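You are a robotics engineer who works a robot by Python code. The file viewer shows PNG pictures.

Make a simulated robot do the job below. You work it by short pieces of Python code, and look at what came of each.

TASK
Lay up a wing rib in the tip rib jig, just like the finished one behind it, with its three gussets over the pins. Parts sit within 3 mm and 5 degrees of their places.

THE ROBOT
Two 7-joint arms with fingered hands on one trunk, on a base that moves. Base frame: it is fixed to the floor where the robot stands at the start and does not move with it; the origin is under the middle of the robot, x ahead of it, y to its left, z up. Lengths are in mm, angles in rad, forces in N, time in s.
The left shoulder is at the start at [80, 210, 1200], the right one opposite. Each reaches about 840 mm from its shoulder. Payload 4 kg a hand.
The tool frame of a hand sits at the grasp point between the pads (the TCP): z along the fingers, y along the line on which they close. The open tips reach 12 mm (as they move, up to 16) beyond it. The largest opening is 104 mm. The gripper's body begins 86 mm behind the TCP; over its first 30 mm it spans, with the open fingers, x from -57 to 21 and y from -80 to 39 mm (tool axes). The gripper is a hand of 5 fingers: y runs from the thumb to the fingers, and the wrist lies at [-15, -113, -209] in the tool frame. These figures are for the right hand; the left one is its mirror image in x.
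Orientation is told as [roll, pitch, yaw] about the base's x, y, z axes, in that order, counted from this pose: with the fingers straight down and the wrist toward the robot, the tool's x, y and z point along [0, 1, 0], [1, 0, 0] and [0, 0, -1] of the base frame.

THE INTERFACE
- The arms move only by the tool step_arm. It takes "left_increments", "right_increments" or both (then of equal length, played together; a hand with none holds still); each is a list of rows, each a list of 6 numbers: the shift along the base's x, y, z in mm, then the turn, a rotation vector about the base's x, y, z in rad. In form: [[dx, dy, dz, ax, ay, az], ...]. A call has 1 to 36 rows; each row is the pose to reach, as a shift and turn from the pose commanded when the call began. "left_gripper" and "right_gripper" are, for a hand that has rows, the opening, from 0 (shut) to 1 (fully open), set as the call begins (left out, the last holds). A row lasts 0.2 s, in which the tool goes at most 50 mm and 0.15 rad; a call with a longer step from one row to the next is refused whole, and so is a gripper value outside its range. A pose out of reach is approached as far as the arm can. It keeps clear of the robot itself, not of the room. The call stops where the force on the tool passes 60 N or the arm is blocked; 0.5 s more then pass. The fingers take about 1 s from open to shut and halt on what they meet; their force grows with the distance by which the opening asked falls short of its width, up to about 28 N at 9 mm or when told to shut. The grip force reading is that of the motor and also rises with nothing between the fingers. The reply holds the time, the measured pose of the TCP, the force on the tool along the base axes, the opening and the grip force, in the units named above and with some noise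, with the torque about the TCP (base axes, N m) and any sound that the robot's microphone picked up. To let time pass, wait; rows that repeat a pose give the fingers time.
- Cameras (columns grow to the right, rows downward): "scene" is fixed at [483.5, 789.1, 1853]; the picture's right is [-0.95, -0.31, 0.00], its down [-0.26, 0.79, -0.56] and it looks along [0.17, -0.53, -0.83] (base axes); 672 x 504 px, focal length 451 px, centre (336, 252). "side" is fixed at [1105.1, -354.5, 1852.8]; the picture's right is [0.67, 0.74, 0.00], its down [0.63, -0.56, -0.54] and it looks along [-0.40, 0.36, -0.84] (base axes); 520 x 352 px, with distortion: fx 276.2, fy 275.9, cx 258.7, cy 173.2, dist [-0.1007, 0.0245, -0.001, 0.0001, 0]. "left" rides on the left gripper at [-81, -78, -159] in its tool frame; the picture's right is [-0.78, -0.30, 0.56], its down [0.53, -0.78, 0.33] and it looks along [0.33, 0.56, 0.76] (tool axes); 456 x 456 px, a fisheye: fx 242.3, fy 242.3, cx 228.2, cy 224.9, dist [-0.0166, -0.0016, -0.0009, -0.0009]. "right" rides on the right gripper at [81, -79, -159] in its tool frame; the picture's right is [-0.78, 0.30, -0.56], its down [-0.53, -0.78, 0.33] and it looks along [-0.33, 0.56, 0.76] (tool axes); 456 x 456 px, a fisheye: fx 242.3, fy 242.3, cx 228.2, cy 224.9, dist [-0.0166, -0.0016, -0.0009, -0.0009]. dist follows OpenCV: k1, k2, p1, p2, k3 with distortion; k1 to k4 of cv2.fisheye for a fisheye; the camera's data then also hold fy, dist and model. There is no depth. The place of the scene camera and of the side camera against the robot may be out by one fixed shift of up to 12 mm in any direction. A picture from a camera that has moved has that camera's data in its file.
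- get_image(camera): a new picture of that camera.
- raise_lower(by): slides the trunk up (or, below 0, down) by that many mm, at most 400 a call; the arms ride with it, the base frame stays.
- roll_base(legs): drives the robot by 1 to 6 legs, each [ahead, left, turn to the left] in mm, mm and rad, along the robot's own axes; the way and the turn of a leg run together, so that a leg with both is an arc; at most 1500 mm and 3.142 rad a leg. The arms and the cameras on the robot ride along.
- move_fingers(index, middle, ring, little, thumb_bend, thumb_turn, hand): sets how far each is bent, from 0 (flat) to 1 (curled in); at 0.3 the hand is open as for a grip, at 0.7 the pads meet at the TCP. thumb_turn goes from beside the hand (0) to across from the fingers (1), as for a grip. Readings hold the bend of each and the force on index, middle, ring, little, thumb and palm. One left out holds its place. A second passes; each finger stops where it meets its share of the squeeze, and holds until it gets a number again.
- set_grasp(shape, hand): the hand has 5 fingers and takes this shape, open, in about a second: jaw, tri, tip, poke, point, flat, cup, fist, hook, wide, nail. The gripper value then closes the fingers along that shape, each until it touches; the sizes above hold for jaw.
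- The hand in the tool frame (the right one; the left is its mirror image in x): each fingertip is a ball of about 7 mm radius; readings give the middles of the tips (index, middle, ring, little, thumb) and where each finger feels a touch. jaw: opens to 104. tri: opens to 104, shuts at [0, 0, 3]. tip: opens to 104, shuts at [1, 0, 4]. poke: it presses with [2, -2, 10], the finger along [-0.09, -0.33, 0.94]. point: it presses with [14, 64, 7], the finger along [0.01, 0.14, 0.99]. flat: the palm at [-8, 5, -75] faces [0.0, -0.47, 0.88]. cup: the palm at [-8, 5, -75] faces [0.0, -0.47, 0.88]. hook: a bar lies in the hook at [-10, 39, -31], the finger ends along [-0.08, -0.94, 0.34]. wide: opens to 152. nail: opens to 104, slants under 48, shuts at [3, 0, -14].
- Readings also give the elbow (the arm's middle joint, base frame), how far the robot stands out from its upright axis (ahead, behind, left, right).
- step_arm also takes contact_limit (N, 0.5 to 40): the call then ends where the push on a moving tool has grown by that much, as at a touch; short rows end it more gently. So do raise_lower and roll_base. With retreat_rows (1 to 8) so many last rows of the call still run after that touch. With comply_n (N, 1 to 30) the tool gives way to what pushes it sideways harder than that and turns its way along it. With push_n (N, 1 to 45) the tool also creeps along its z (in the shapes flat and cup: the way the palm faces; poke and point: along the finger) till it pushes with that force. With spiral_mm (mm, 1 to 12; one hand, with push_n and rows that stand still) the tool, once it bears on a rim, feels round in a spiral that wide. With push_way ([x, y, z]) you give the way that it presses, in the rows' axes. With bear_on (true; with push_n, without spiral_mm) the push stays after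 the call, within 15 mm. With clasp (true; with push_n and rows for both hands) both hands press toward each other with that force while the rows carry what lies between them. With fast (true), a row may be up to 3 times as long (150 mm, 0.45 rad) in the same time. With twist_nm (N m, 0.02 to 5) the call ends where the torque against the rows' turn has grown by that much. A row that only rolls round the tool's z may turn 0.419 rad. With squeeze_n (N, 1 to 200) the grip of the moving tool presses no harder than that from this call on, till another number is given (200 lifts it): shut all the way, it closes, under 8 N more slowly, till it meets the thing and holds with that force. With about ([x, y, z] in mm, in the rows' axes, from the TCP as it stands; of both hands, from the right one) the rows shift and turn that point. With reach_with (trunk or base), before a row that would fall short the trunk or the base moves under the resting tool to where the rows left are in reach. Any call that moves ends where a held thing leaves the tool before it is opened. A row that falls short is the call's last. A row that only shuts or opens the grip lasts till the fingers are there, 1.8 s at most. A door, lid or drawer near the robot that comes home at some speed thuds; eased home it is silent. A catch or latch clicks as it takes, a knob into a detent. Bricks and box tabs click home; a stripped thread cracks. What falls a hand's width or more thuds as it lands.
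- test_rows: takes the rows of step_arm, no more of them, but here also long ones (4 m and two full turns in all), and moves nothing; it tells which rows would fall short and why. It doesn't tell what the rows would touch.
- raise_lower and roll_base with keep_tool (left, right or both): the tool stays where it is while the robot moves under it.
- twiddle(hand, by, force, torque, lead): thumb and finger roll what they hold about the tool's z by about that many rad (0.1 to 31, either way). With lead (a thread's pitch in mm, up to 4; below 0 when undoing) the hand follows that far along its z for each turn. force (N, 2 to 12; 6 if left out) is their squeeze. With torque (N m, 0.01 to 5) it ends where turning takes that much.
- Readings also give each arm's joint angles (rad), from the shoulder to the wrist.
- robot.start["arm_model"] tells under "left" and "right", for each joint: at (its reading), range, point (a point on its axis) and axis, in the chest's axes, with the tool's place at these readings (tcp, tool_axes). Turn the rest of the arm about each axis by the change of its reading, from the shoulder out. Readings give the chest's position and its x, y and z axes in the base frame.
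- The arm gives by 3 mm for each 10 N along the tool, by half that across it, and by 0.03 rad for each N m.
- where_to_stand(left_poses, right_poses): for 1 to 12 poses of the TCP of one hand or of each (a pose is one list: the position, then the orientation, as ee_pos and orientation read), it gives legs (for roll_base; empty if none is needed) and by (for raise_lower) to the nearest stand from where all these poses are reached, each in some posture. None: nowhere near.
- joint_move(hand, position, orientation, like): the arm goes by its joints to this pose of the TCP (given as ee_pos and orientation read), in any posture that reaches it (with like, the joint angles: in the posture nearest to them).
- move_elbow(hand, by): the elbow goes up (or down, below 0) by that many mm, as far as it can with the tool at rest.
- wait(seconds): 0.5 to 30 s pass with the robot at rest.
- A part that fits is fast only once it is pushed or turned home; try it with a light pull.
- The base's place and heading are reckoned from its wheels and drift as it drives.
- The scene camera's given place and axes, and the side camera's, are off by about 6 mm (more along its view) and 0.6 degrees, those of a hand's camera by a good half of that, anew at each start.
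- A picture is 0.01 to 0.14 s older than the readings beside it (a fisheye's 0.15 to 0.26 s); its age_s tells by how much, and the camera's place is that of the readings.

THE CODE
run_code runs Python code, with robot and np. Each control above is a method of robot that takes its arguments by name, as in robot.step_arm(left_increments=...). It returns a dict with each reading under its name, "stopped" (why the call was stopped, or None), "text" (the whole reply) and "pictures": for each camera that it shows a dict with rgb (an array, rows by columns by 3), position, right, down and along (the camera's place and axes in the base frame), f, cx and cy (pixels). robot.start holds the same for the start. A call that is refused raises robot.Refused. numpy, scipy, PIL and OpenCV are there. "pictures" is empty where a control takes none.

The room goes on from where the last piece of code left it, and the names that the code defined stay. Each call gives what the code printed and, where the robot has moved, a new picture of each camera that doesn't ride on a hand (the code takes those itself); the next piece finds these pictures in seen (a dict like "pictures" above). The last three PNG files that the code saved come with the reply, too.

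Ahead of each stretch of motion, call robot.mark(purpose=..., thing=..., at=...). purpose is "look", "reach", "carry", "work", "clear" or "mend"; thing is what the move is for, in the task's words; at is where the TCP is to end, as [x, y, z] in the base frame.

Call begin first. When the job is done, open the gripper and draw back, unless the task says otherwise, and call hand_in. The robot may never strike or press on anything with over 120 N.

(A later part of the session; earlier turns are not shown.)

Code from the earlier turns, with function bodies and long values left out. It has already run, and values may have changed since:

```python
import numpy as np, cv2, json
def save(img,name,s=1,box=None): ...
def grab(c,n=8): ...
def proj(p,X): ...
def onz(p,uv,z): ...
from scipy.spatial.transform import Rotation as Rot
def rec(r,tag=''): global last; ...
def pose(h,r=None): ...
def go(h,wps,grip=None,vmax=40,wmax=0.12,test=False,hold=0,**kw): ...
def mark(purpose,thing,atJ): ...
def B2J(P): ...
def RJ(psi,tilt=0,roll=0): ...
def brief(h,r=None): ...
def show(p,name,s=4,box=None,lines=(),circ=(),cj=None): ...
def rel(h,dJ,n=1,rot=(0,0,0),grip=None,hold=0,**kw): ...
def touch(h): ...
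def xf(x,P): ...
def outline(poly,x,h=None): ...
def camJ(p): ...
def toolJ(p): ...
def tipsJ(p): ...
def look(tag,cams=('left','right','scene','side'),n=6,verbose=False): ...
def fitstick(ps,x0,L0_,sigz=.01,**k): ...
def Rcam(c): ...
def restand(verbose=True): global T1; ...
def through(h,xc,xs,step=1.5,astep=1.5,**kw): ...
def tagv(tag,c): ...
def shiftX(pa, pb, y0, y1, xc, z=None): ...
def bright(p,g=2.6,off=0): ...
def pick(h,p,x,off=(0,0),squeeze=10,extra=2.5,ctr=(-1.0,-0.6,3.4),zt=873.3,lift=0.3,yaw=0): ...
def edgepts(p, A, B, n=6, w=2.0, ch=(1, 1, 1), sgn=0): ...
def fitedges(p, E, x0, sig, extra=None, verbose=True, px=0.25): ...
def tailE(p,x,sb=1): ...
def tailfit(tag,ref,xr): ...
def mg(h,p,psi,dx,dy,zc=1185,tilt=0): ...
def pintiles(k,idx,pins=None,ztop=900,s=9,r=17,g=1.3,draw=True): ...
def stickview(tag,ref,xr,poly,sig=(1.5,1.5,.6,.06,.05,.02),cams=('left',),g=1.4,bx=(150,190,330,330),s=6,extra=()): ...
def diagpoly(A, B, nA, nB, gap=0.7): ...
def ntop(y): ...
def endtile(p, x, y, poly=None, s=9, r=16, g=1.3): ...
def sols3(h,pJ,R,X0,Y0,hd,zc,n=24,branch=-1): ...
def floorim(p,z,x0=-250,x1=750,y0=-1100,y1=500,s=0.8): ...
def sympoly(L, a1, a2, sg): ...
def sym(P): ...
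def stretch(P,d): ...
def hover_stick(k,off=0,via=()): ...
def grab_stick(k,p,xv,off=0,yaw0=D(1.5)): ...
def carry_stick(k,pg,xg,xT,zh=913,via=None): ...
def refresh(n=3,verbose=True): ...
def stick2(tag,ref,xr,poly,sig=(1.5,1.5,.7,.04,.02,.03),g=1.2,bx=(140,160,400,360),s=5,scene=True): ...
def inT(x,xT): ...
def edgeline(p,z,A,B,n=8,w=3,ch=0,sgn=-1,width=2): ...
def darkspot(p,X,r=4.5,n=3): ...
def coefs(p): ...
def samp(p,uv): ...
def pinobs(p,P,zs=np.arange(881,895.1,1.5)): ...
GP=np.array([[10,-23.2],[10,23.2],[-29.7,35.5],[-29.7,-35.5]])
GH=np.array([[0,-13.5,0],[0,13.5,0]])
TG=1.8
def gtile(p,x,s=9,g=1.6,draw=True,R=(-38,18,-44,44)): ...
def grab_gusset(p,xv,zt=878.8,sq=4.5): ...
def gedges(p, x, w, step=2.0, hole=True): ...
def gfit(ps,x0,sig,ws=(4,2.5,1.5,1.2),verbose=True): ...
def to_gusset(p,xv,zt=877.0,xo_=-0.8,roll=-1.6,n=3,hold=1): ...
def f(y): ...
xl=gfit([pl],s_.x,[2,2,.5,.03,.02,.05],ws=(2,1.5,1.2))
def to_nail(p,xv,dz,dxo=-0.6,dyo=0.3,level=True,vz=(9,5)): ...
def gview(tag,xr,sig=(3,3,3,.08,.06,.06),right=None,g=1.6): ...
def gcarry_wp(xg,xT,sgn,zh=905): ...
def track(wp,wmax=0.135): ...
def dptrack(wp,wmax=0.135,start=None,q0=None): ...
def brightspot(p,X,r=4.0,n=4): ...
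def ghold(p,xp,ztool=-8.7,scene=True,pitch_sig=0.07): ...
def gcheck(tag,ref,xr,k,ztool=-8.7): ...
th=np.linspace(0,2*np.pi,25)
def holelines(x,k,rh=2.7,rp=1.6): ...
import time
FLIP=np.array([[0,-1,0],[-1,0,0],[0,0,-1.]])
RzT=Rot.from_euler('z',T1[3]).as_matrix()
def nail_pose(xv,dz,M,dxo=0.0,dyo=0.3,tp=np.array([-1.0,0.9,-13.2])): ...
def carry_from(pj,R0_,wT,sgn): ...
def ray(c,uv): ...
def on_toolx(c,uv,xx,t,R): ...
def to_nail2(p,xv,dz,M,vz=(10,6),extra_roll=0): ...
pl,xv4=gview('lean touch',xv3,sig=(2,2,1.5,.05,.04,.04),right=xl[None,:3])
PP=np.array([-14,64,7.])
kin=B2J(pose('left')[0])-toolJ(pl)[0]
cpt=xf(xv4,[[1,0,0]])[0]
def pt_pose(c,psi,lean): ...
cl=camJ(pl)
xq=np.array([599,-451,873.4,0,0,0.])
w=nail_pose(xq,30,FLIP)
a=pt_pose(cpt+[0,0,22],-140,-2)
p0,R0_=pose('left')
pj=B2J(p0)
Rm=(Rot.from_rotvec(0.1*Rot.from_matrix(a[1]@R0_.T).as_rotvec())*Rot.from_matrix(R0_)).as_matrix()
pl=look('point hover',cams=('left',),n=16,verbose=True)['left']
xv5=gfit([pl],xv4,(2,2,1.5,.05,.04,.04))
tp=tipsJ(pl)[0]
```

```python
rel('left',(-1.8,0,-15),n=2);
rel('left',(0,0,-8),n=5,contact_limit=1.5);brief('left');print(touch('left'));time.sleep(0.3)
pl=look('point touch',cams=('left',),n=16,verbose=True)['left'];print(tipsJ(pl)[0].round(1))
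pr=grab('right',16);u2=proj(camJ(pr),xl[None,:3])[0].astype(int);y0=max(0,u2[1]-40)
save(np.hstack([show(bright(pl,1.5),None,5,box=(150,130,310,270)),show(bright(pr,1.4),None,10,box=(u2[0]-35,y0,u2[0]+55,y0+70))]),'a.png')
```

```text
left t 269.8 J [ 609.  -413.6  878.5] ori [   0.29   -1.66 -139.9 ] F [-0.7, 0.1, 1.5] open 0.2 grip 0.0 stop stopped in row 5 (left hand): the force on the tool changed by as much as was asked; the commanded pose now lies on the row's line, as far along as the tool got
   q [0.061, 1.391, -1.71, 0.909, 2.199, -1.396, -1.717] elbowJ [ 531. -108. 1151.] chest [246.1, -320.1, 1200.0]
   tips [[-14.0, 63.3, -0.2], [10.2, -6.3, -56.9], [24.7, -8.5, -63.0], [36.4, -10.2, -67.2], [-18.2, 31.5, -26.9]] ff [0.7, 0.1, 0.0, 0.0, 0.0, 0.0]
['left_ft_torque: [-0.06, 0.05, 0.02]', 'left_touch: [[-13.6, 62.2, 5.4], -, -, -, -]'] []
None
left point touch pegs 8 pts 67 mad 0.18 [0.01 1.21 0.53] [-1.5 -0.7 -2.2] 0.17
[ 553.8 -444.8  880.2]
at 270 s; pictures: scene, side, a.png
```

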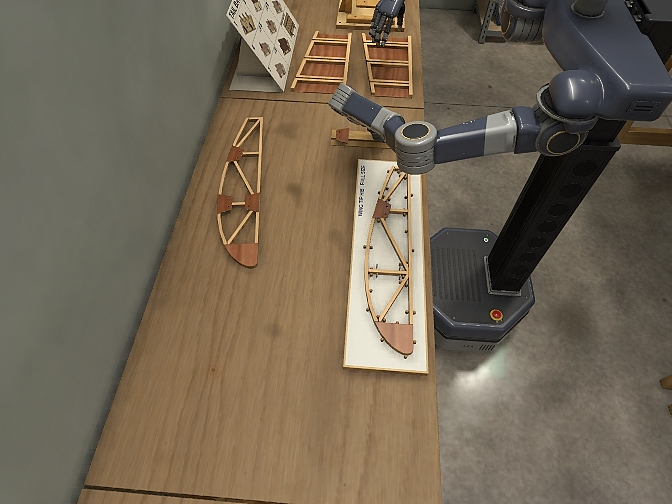

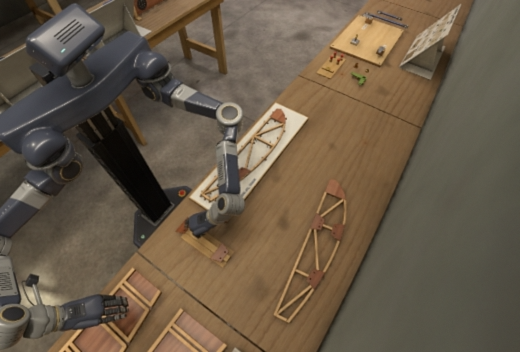

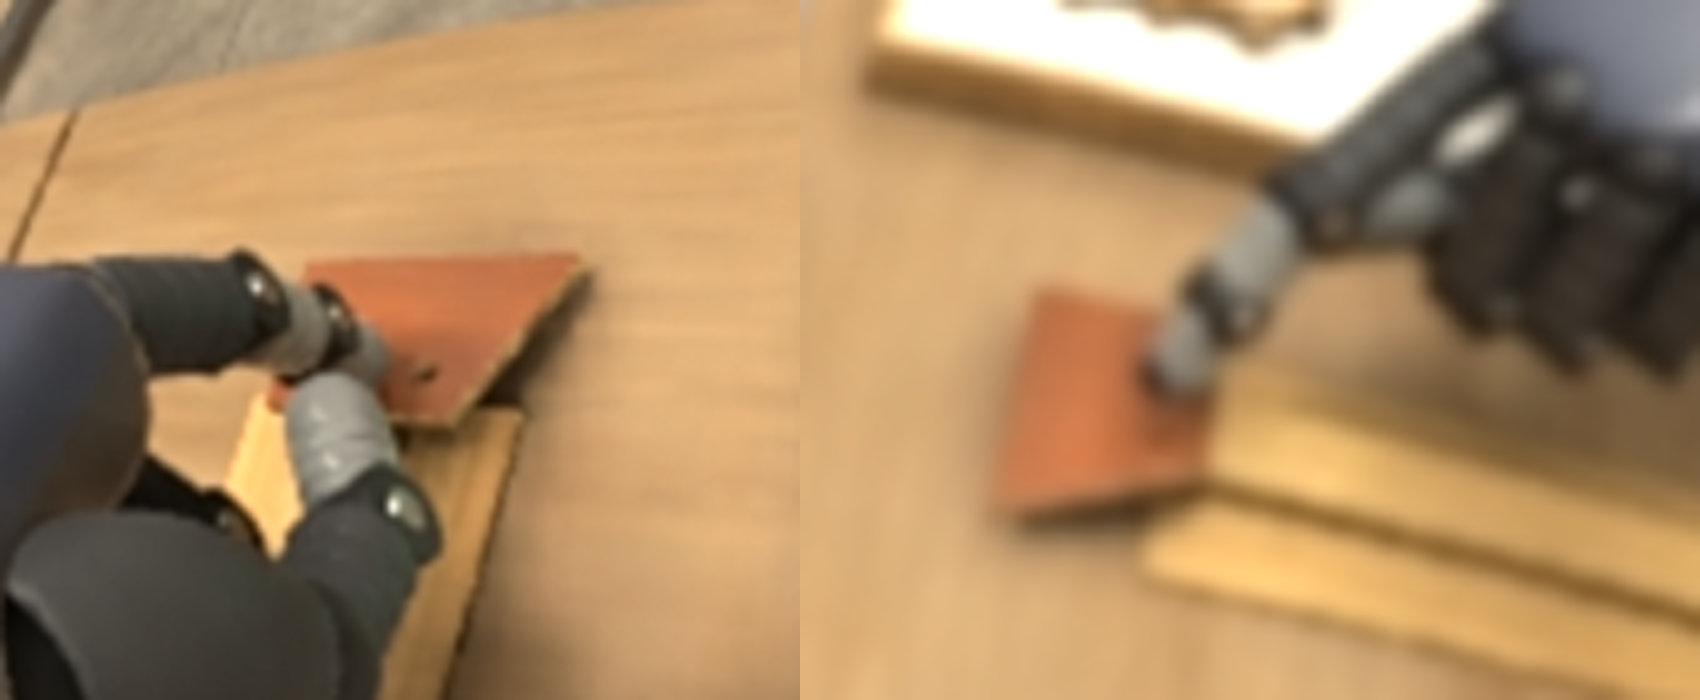

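```python
ss=np.array([0.0,0.02,.06,.13,.23,.35,.48,.61,.74,.85,.94,1,1])
rows=[np.r_[RzT@(np.array([42,-5,0.])*s),0,0,0] for s in ss]
r=rec(robot.step_arm(left_increments=np.round(rows,3).tolist(),push_n=2.5));brief('left');print(touch('left'));time.sleep(0.3)
pl=look('point drag',cams=('left',),n=16,verbose=True)['left'];print(tipsJ(pl)[0].round(1))
pr=grab('right',16)
save(np.hstack([show(bright(pl,1.5),None,5,box=(150,130,310,270)),show(bright(pr,1.4),None,10,box=(u2[0]-35,y0,u2[0]+55,y0+70))]),'a.png')
```

```text
left t 272.8 J [ 651.  -419.5  874. ] ori [   0.17   -1.83 -139.84] F [-1.5, 0.0, 1.3] open 96.1 grip 0.0 stop None
   q [-0.08, 1.374, -1.66, 0.588, 2.199, -1.518, -1.855] elbowJ [ 532. -149. 1145.] chest [246.0, -320.2, 1200.1]
   tips [[-14.0, 63.3, -0.2], [10.2, -6.3, -56.9], [24.7, -8.5, -63.0], [36.4, -10.2, -67.2], [-18.2, 31.5, -26.9]] ff [2.0, 0.0, 0.0, 0.1, 0.0, 0.0]
['left_ft_torque: [-0.1, 0.09, -0.02]', 'left_touch: [[-14.1, 62.9, 5.1], -, -, -, -]'] []
None
left point drag pegs 7 pts 60 mad 0.1 [-0.78 -0.06  0.66] [-0.6 -0.8 -1.1] 0.16
[ 593.8 -450.4  877.5]
at 273 s; pictures: scene, side, a.png
```

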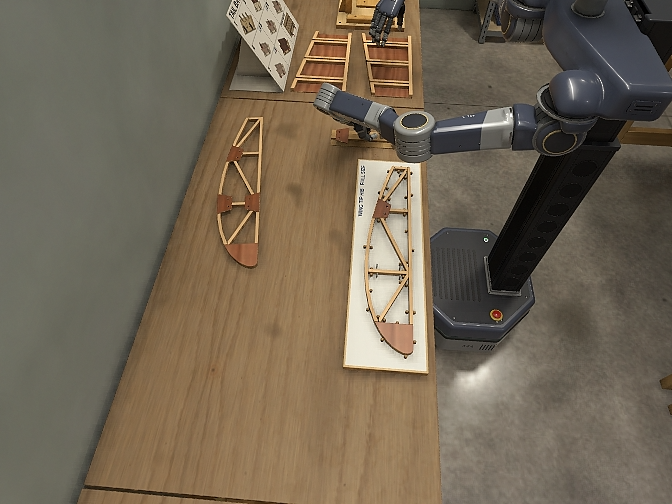

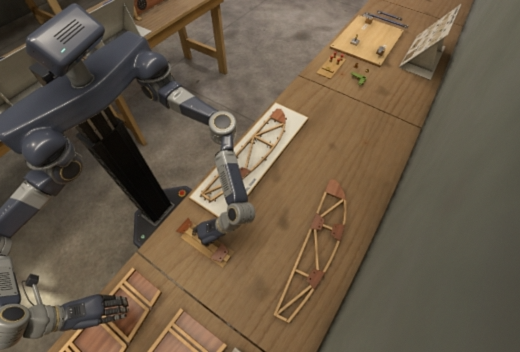

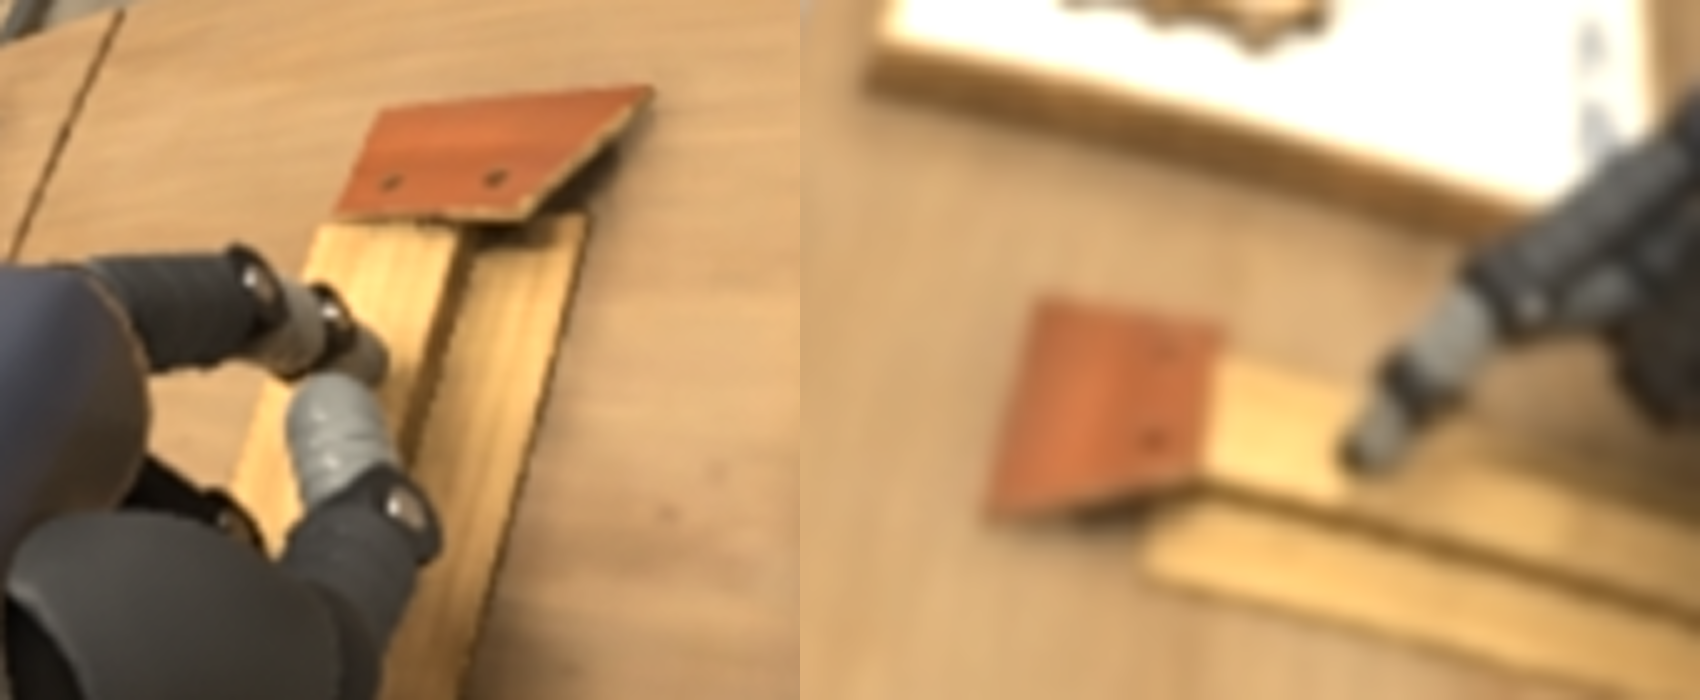

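```python
x0=xv5.copy();x0[0]-=2;x0[2]-=.6
xv6=gfit([pl],x0,(3,3,1.5,.08,.04,.06),ws=(5,4,2.5,1.5,1.2));print(xf(xv6,GH).round(1),xf(xv6,GP if GP.shape[1]==3 else np.c_[GP,0*GP[:,0]]).round(1))
cl=camJ(pl)
for nm,uv,z in [('base corner',(585,213),863.5),('base edge',(500,550),863.5),('rail +Y',(458,232),871.8),('rail +Y b',(410,400),871.8),('rail -Y',(318,228),871.8),('rail -Y b',(238,470),871.8),('bench',(0,38),860),('bench2',(110,8),860)]:
    print(nm,onz(cl,[[150+uv[0]/5-.5,130+uv[1]/5-.5]],z).round(1))
for uv,q in zip([(495,178),(391,182)],xf(xv6,GH)[np.argsort(-xf(xv6,GH)[:,1])]): print('hole',onz(cl,[[150+uv[0]/5-.5,130+uv[1]/5-.5]],q[2]).round(1))
save(np.hstack([show(bright(pl,1.5),None,9,box=(200,135,290,200)),show(bright(pl,1.5),None,9,box=(200,135,290,200),lines=outline(GP,xv6,TG)[:1])]),'a.png')
```

```text
gusset [ 553.02 -446.55  872.24] [ -2.1   -0.37 -16.94] +- [0.86 1.09 1.24] [0.91 0.71 0.7 ] [86] mad 0.19
[[ 552.5 -460.   872.3]
 [ 553.5 -433.1  872.2]] [[ 561.7 -470.1  875.3]
 [ 563.4 -423.7  875. ]
 [ 525.9 -410.1  863.4]
 [ 523.3 -481.   863.8]]
base corner [[ 555.5 -417.7  863.5]]
base edge [[ 622.8 -416.5  863.5]]
rail +Y [[ 563.6 -439.7  871.8]]
rail +Y b [[ 599.2 -439.   871.8]]
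rail -Y [[ 560.6 -478.   871.8]]
rail -Y b [[ 616.2 -477.4  871.8]]
bench [[ 450.4 -704.6  860. ]]
bench2 [[ 455.4 -629.6  860. ]]
hole [[ 551.8 -434.4  872.2]]
hole [[ 550.7 -460.9  872.3]]
at 273 s; pictures: a.png
```

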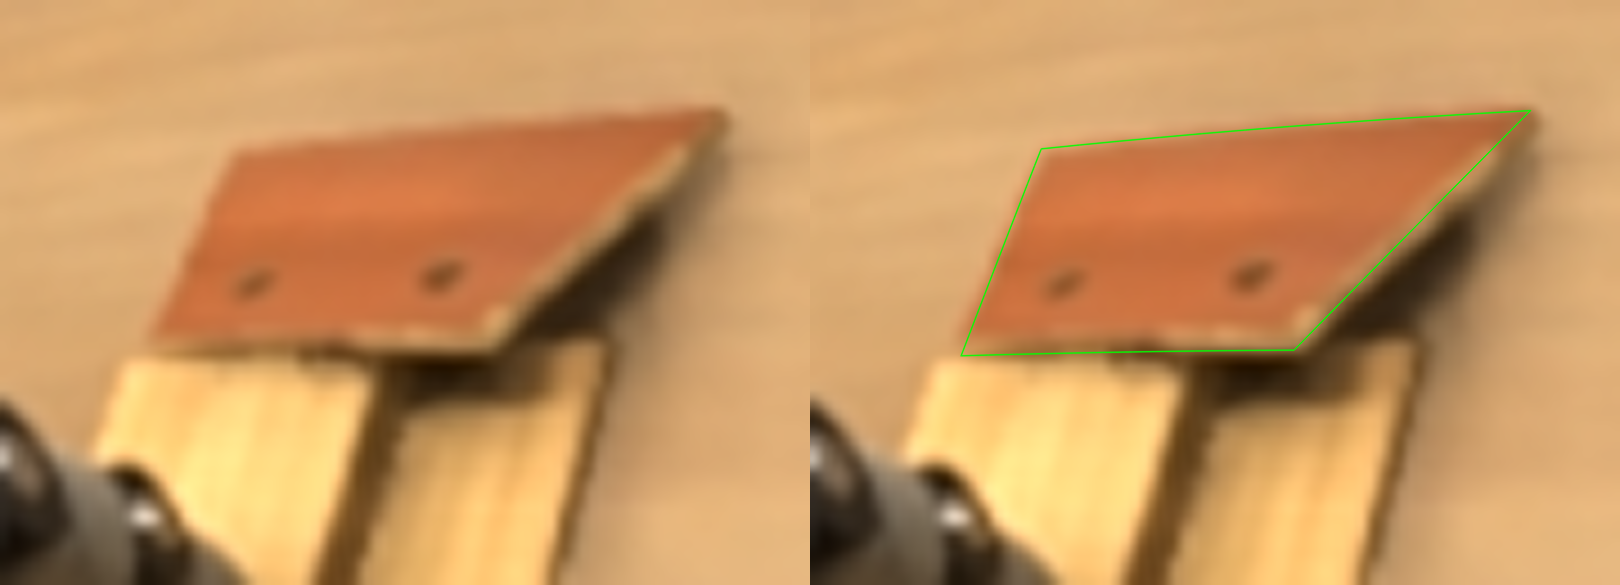

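```python
tp=tipsJ(pl)[0];cl=camJ(pl)
def ring(c,ctr,r):
    d=ctr-c['position'];d/=np.linalg.norm(d);a=np.cross(d,[0,0,1.]);a/=np.linalg.norm(a);b=np.cross(d,a);th=np.linspace(0,2*np.pi,33)
    return ctr+r*(np.outer(np.cos(th),a)+np.outer(np.sin(th),b))
u=proj(cl,tp[None])[0].astype(int);cr=camJ(pr);ur=proj(cr,tp[None])[0].astype(int)
save(np.hstack([show(bright(pl,1.5),None,18,box=(u[0]-22,u[1]-20,u[0]+18,u[1]+18),lines=[ring(cl,tp,6.5)]),show(bright(pr,1.4),None,18,box=(ur[0]-18,ur[1]-20,ur[0]+22,ur[1]+18),lines=[ring(cr,tp,6.5)])]),'a.png')
for d in np.eye(3): print((proj(cl,tp+d)-proj(cl,tp)).round(2),(proj(cr,tp+d)-proj(cr,tp)).round(2))
x7=gfit([pl],xv6,(3,3,1.5,.08,.04,.06),ws=(1.5,1.2,1.0))
```

```text
[[-0.31  0.97]] [[0.48 0.13]]
[[0.8  0.02]] [[ 0.01 -0.32]]
[[-0.63 -0.44]] [[ 0.21 -0.36]]
gusset [ 553.4  -446.18  872.74] [ -2.18  -0.35 -17.01] +- [0.85 1.09 1.23] [0.92 0.71 0.69] [84] mad 0.19
at 273 s; pictures: a.png
```

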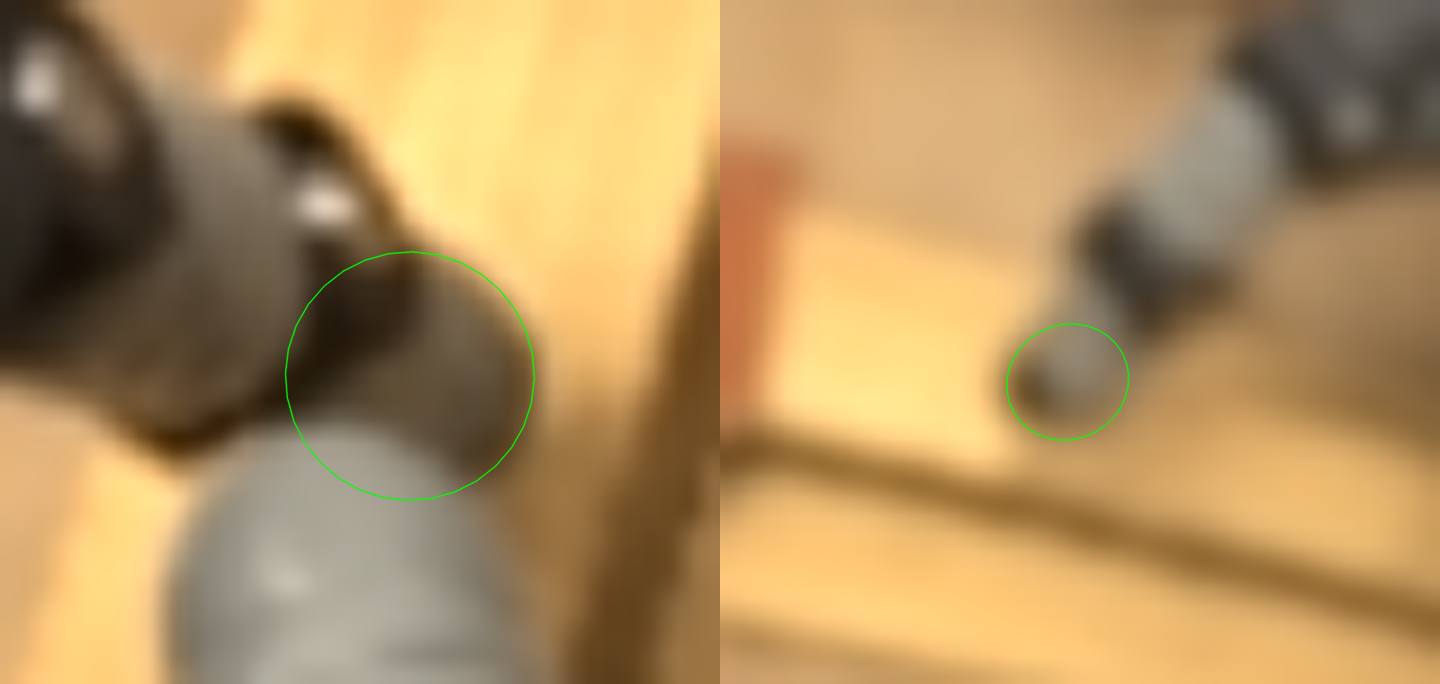

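```python
p0,R0_=pose('left');pj=B2J(p0);tp=tipsJ(pl)[0]
mark('mend','gusset',pj+[-4,-8,1])
d=np.array([549.3,-460.6,892])-tp
go('left',[(pj+[-4,-1,11],R0_,12),(pj+d,R0_,20)],hold=2);brief('left');time.sleep(0.3)
pl=look('hole hover',cams=('left',),n=24,verbose=True)['left'];tp=tipsJ(pl)[0];print(tp.round(2))
xv7=gfit([pl],xv6,(2,2,1.0,.05,.03,.04));print(xf(xv7,GH).round(1))
cl=camJ(pl);pr=grab('right',24);cr=camJ(pr);u=proj(cl,xv7[None,:3])[0].astype(int);ur=proj(cr,xv7[None,:3])[0].astype(int)
hl=[xf(xv7,h+np.c_[2.7*np.cos(th),2.7*np.sin(th),0*th]) for h in GH]
bl=(u[0]-40,u[1]-35,u[0]+35,u[1]+20);br=(ur[0]-20,ur[1]-20,ur[0]+20,ur[1]+13)
save(np.vstack([np.hstack([show(bright(pl,1.5),None,12,box=bl),show(bright(pr,1.4),None,20,box=br)]),np.hstack([show(bright(pl,1.5),None,12,box=bl,lines=[ring(cl,tp,6.5)]+hl+outline(GP,xv7,TG)[:1]),show(bright(pr,1.4),None,20,box=br,lines=[ring(cr,tp,6.5)]+hl)])]),'a.png');print(bl,br)
```

```text
left t 274.4 J [ 608.3 -428.9  889. ] ori [   0.29   -1.43 -139.73] F [-0.4, 0.1, -1.0] open 0.1 grip 0.1 stop None
   q [0.021, 1.386, -1.67, 0.89, 2.171, -1.405, -1.684] elbowJ [ 533. -122. 1150.] chest [246.8, -321.0, 1205.5]
   tips [[-14.8, 61.8, 0.6], [10.2, -6.3, -56.9], [24.7, -8.5, -63.0], [36.4, -10.2, -67.2], [-18.2, 31.5, -26.9]] ff [0.1, 0.0, 0.0, 0.0, 0.0, 0.1]
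left hole hover pegs 8 pts 68 mad 0.16 [-1.33  2.11  0.35] [-1.2 -0.9 -0.8] 0.11
[ 552.96 -459.68  889.52]
gusset [ 553.03 -445.93  872.15] [ -2.12  -0.25 -16.81] +- [0.41 0.67 0.91] [0.63 0.69 0.79] [72] mad 0.2
[[ 552.5 -459.4  872.2]
 [ 553.5 -432.4  872.1]]
(np.int64(203), np.int64(175), np.int64(278), np.int64(230)) (np.int64(122), np.int64(68), np.int64(162), np.int64(101))
at 274 s; pictures: scene, side, a.png
```

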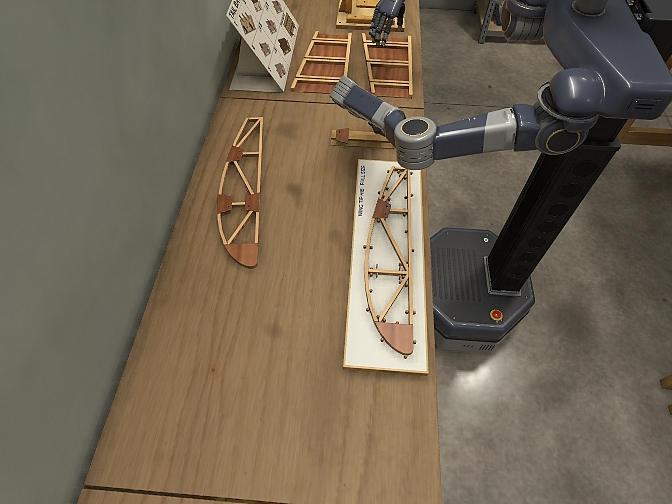

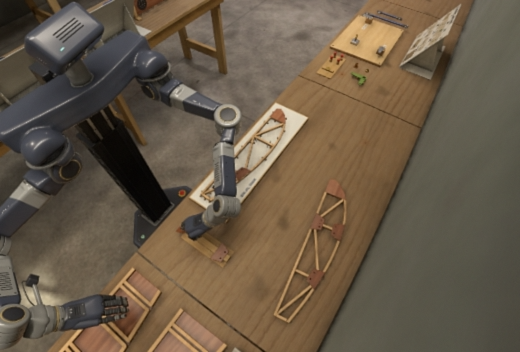

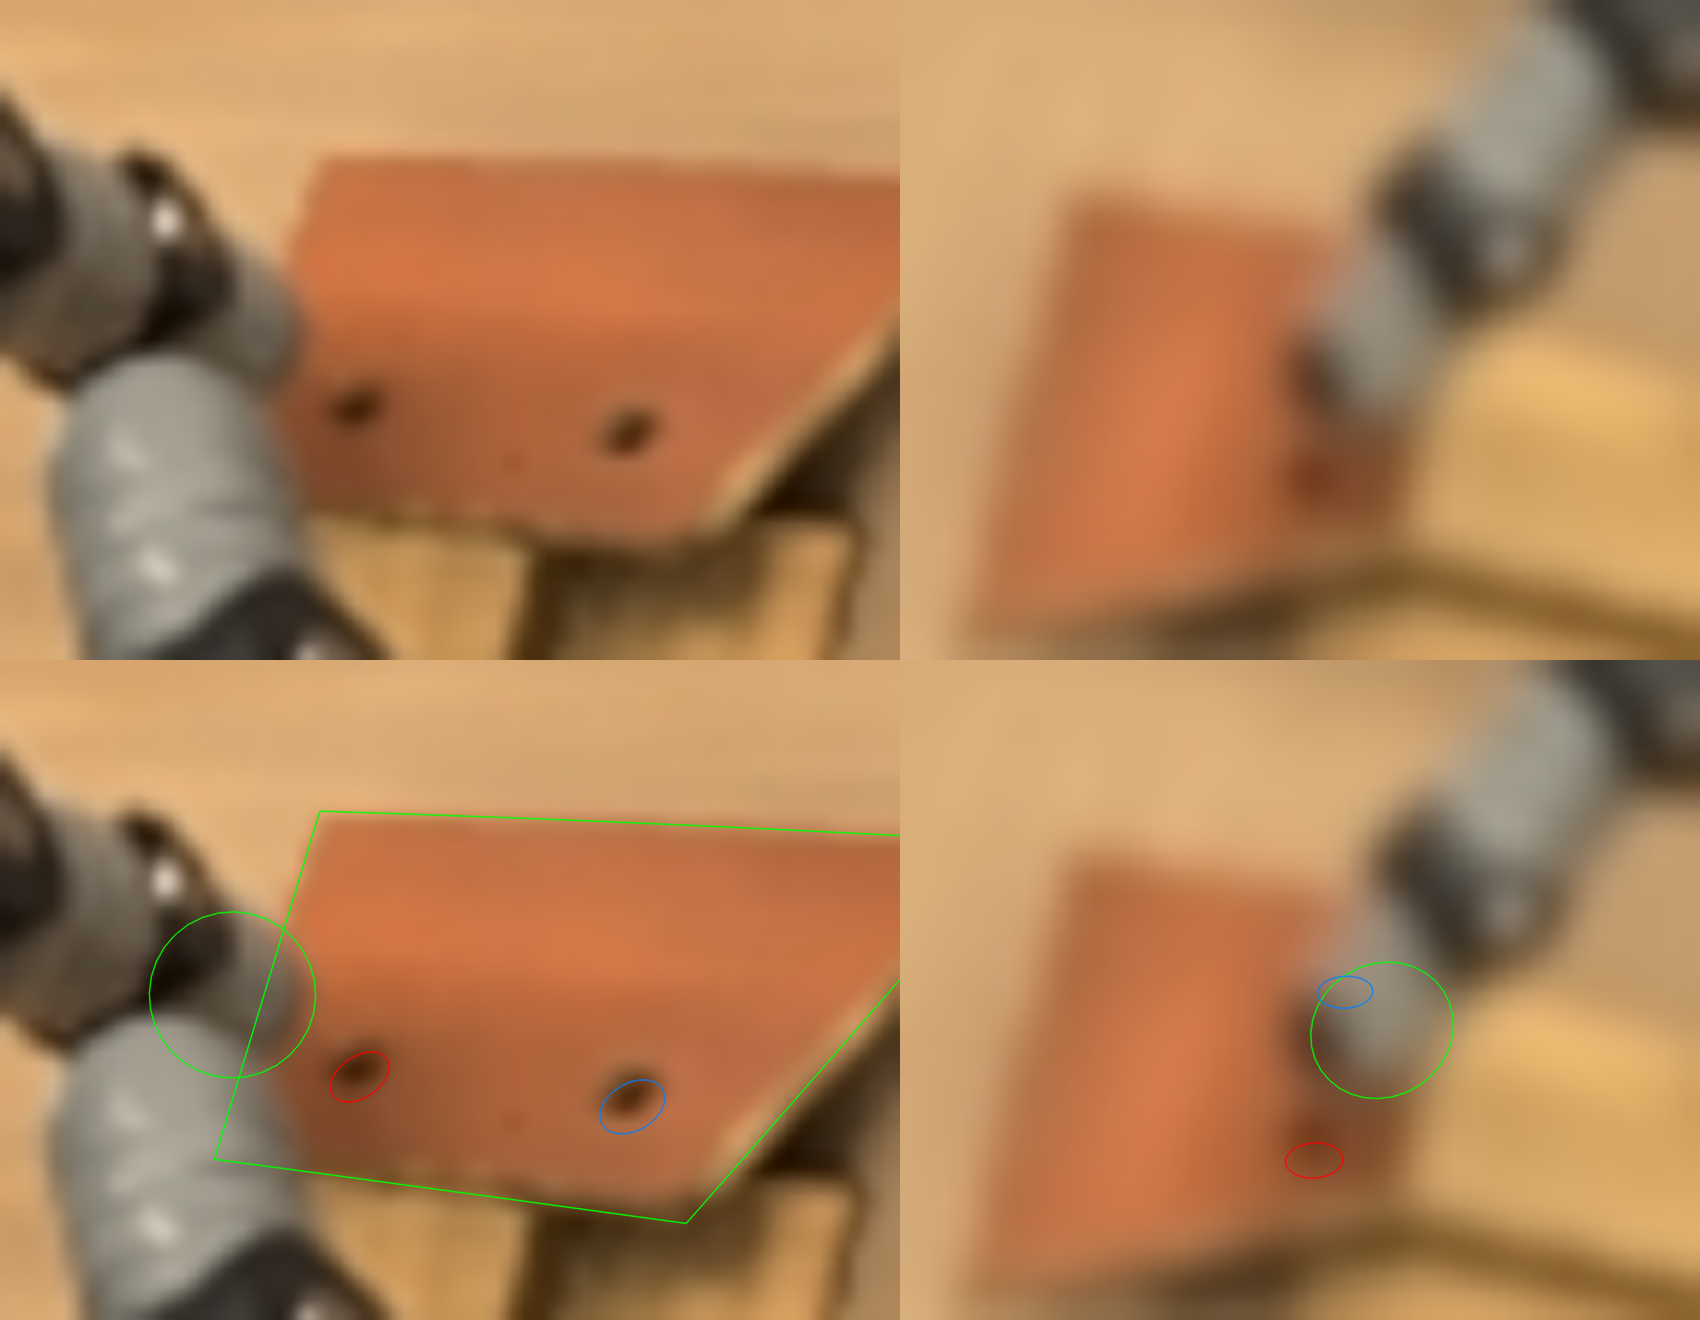

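```python
t,R=toolJ(pl);tp=t+R@np.array([-14,63.3,-0.2]);print(tp.round(2))
d=np.array([549.7,-459.9,881])-tp
rel('left',d,n=2,hold=0)
rel('left',(0,0,-6),n=4,contact_limit=2.0);brief('left');print(touch('left'));time.sleep(0.3)
pl=look('hole touch',cams=('left',),n=24,verbose=True)['left'];t,R=toolJ(pl);tp=t+R@np.array([-14,63.3,-0.2]);print(tp.round(2))
def holeview(pl,xg):
    cl=camJ(pl);pr=grab('right',24);cr=camJ(pr);u=proj(cl,xg[None,:3])[0].astype(int);ur=proj(cr,xg[None,:3])[0].astype(int);t,R=toolJ(pl);tp=t+R@np.array([-14,63.3,-0.2])
    hl=[xf(xg,h+np.c_[2.7*np.cos(th),2.7*np.sin(th),0*th]) for h in GH]
    bl=(u[0]-40,u[1]-35,u[0]+35,u[1]+20);br=(ur[0]-20,ur[1]-20,ur[0]+20,ur[1]+13)
    save(np.vstack([np.hstack([show(bright(pl,1.5),None,12,box=bl),show(bright(pr,1.4),None,20,box=br)]),np.hstack([show(bright(pl,1.5),None,12,box=bl,lines=[ring(cl,tp,6.5)]+hl+outline(GP,xg,TG)[:1]),show(bright(pr,1.4),None,20,box=br,lines=[ring(cr,tp,6.5)]+hl)])]),'a.png')
holeview(pl,xv7)
```

```text
[ 552.35 -461.25  890.37]
left t 276.5 J [ 603.2 -428.4  877.4] ori [   0.17   -1.55 -139.84] F [-0.6, 0.4, 1.3] open 0.1 grip 0.0 stop stopped in row 4 (left hand): the force on the tool changed by as much as was asked; the commanded pose now lies on the row's line, as far along as the tool got
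   q [0.026, 1.36, -1.672, 0.897, 2.154, -1.389, -1.691] elbowJ [ 532. -119. 1145.] chest [246.6, -321.0, 1205.5]
   tips [[-14.1, 64.1, 0.2], [10.2, -6.3, -56.9], [24.7, -8.5, -63.0], [36.4, -10.2, -67.2], [-18.2, 31.5, -26.9]] ff [0.8, 0.0, 0.1, 0.1, 0.2, 0.0]
['left_ft_torque: [-0.03, 0.04, -0.02]', 'left_touch: [[-13.2, 61.7, 6.7], -, -, -, -]'] []
None
left hole touch pegs 8 pts 71 mad 0.15 [-1.76  1.43 -0.16] [-0.9 -1.2 -1.9] 0.12
[ 547.59 -459.92  878.52]
at 276 s; pictures: scene, side, a.png
```

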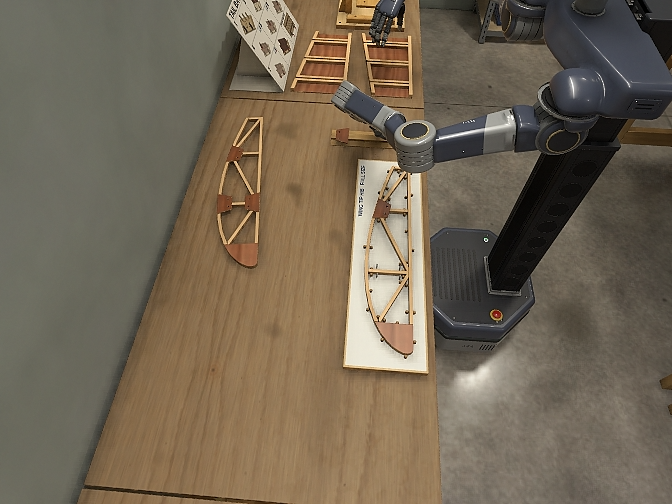

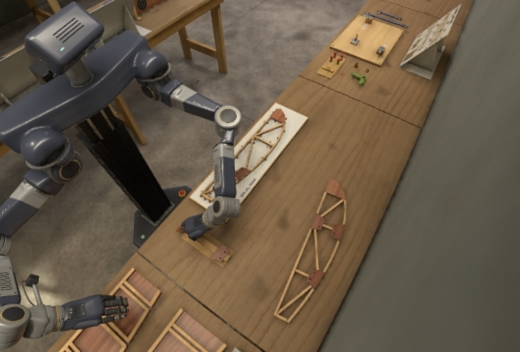

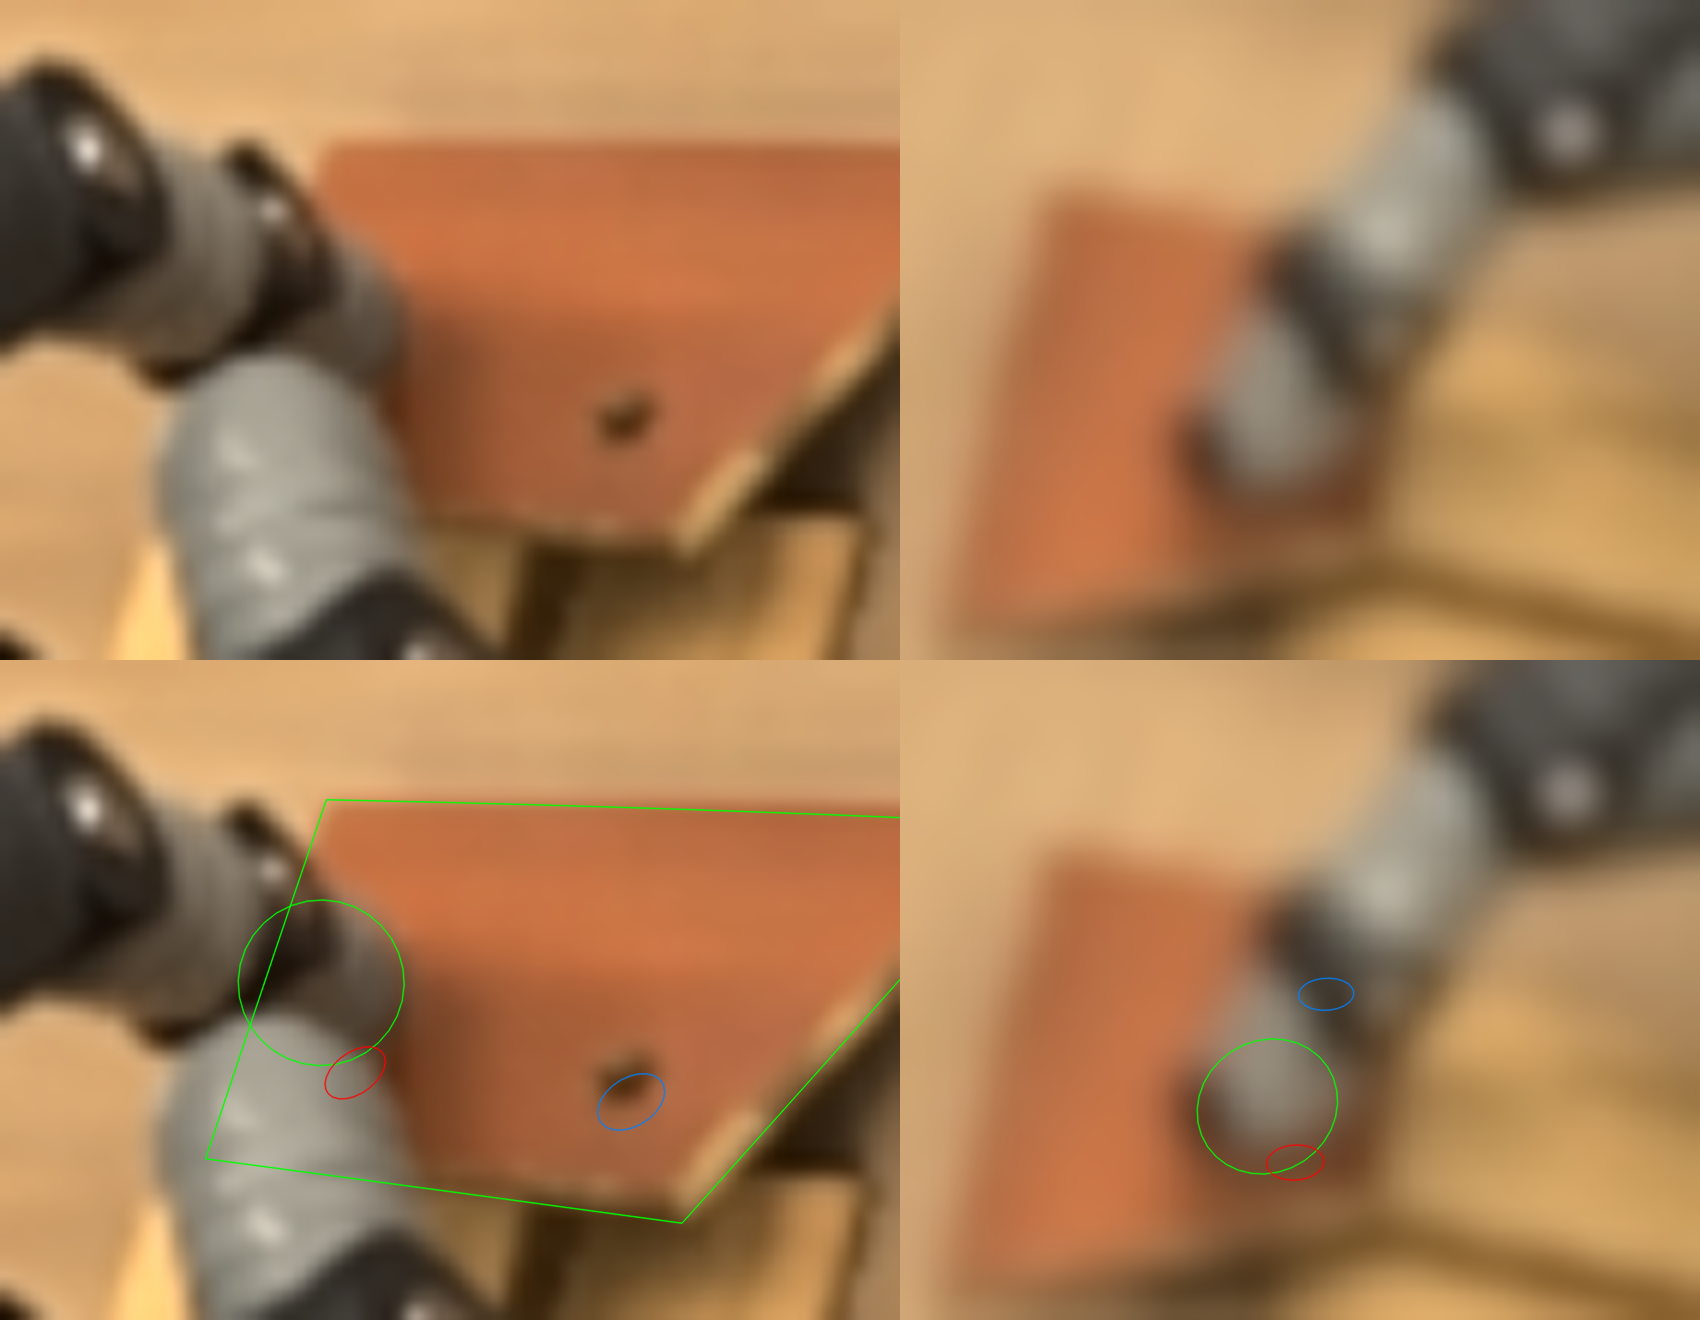

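```python
xs=[0,0,.7,1.5,2.3,3.1,4,5,6,7.2,8.5,10,10]
rows=[np.r_[RzT@np.array([s,0,0.]),0,0,0] for s in xs]
r=rec(robot.step_arm(left_increments=np.round(rows,3).tolist(),push_n=3));brief('left');print(touch('left'));time.sleep(0.3)
pl=look('hole drag1',cams=('left',),n=24,verbose=True)['left'];t,R=toolJ(pl);tp=t+R@np.array([-14,63.3,-0.2]);print(tp.round(2))
holeview(pl,xv7)
```

```text
left t 279.6 J [ 611.5 -429.1  875.8] ori [   0.06   -2.35 -140.3 ] F [-2.7, -0.3, 5.2] open 0.1 grip 0.0 stop None
   q [-0.003, 1.351, -1.655, 0.82, 2.159, -1.428, -1.733] elbowJ [ 532. -128. 1143.] chest [245.9, -320.3, 1205.1]
   tips [[-13.9, 64.5, -0.6], [10.2, -6.3, -56.9], [24.7, -8.5, -63.0], [36.4, -10.2, -67.2], [-18.2, 31.5, -26.9]] ff [6.6, 0.0, 0.1, 0.0, 0.0, 0.0]
['left_ft_torque: [-0.28, 0.29, -0.19]', 'left_touch: [[-13.5, 66.2, 4.2], -, -, -, -]'] []
None
left hole drag1 pegs 8 pts 69 mad 0.13 [-0.54  0.38  0.09] [-0.8 -0.7 -1.6] 0.13
[ 555.71 -459.98  877.95]
at 280 s; pictures: scene, side, a.png
```

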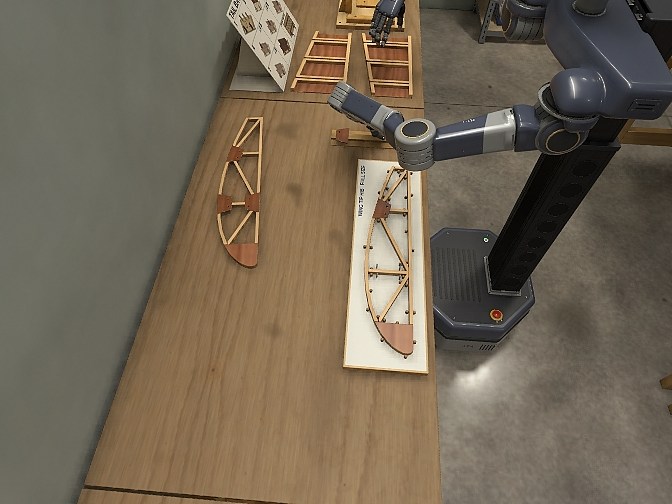

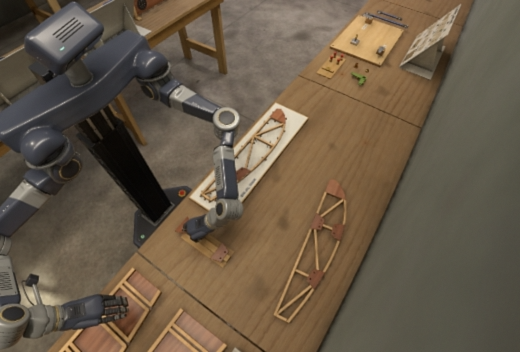

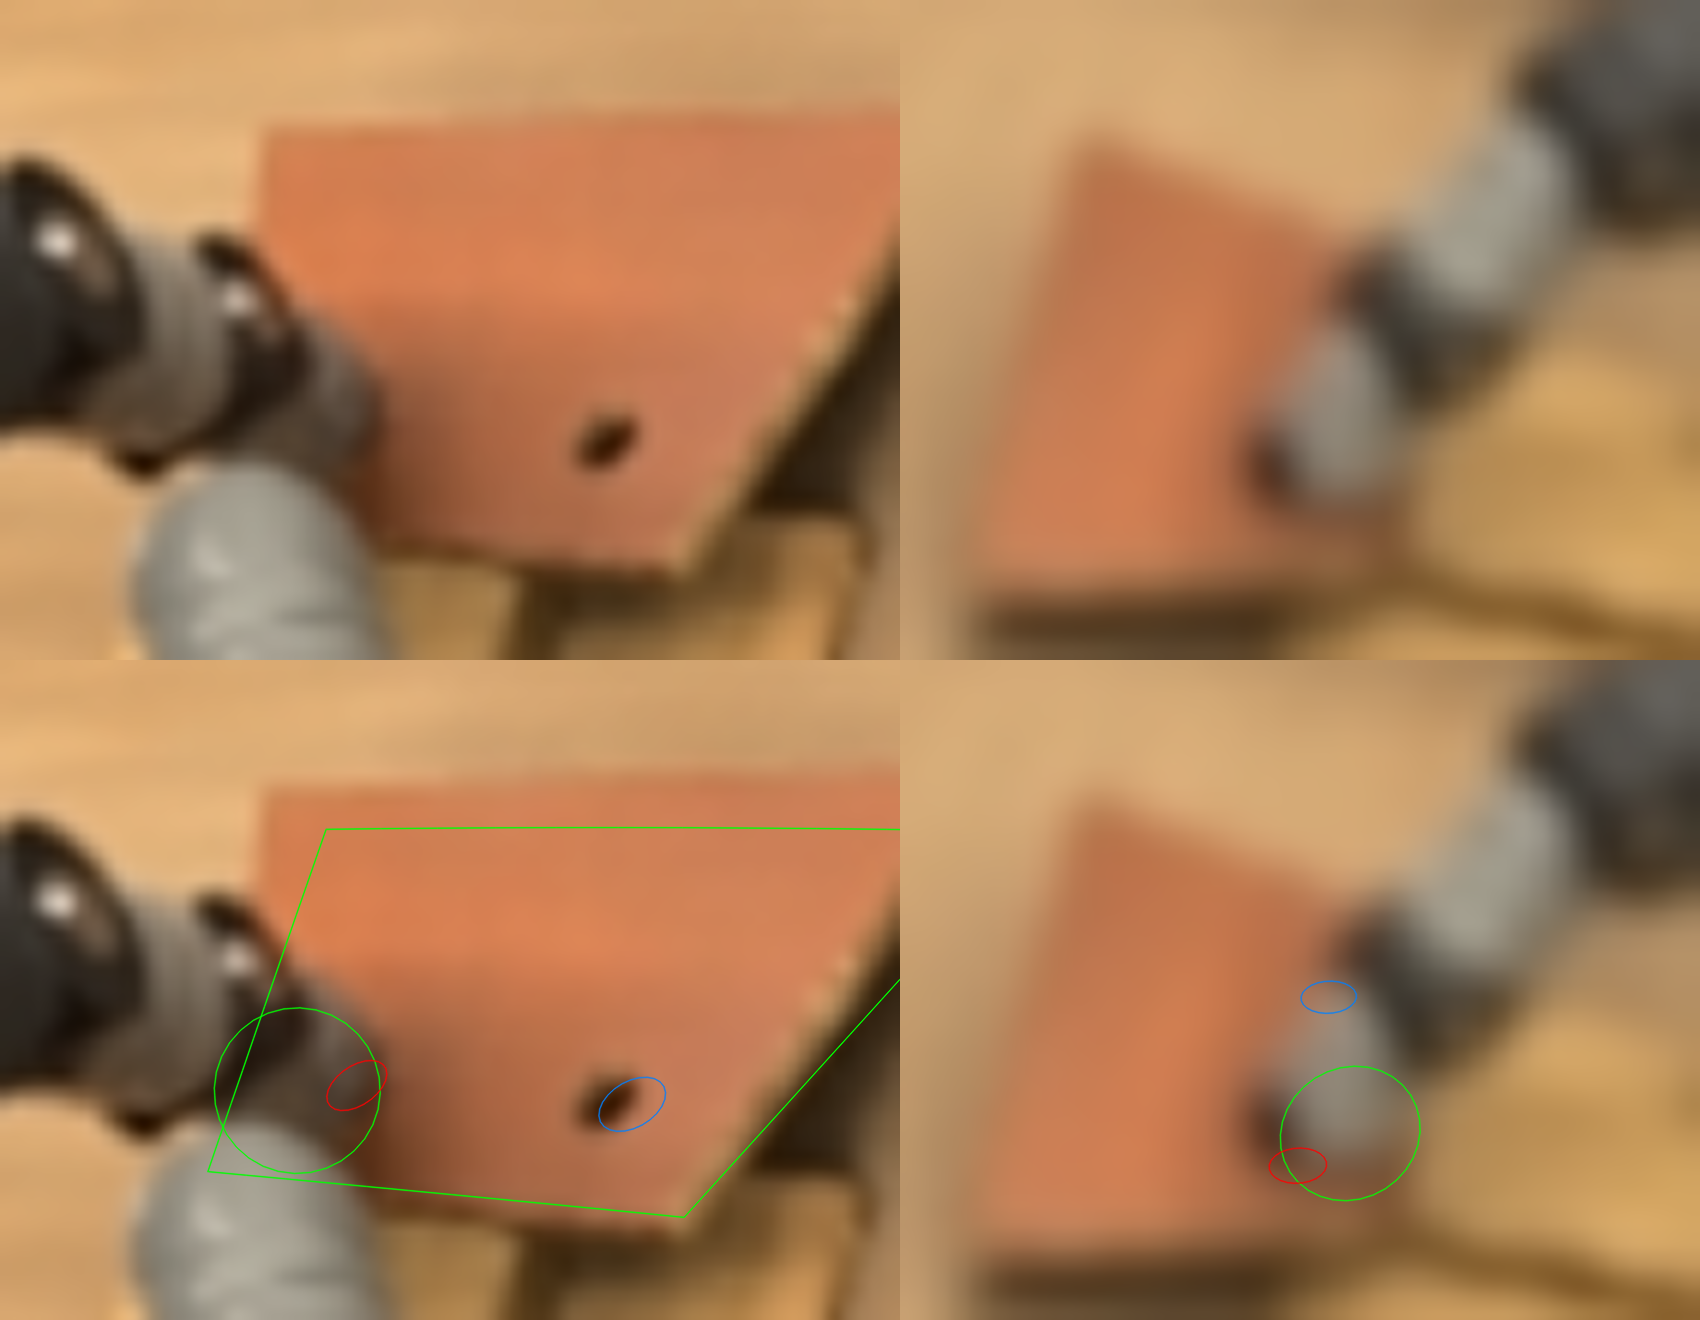

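```python
x0=np.array([555,-446.5,873.4,0,0,0.]);xv8=gfit([pl],x0,(3,3,.7,.08,.04,.08),ws=(5,4,2.5,1.5,1.2));print(xf(xv8,GH).round(1),tp.round(1))
holeview(pl,xv8)
```

```text
gusset [ 554.21 -445.82  873.37] [-1.12 -0.08 -2.49] +- [0.41 0.6  0.68] [0.67 0.73 1.05] [68] mad 0.21
[[ 553.9 -459.3  873.4]
 [ 554.5 -432.3  873.4]] [ 555.7 -460.   878. ]
at 280 s; pictures: a.png
```

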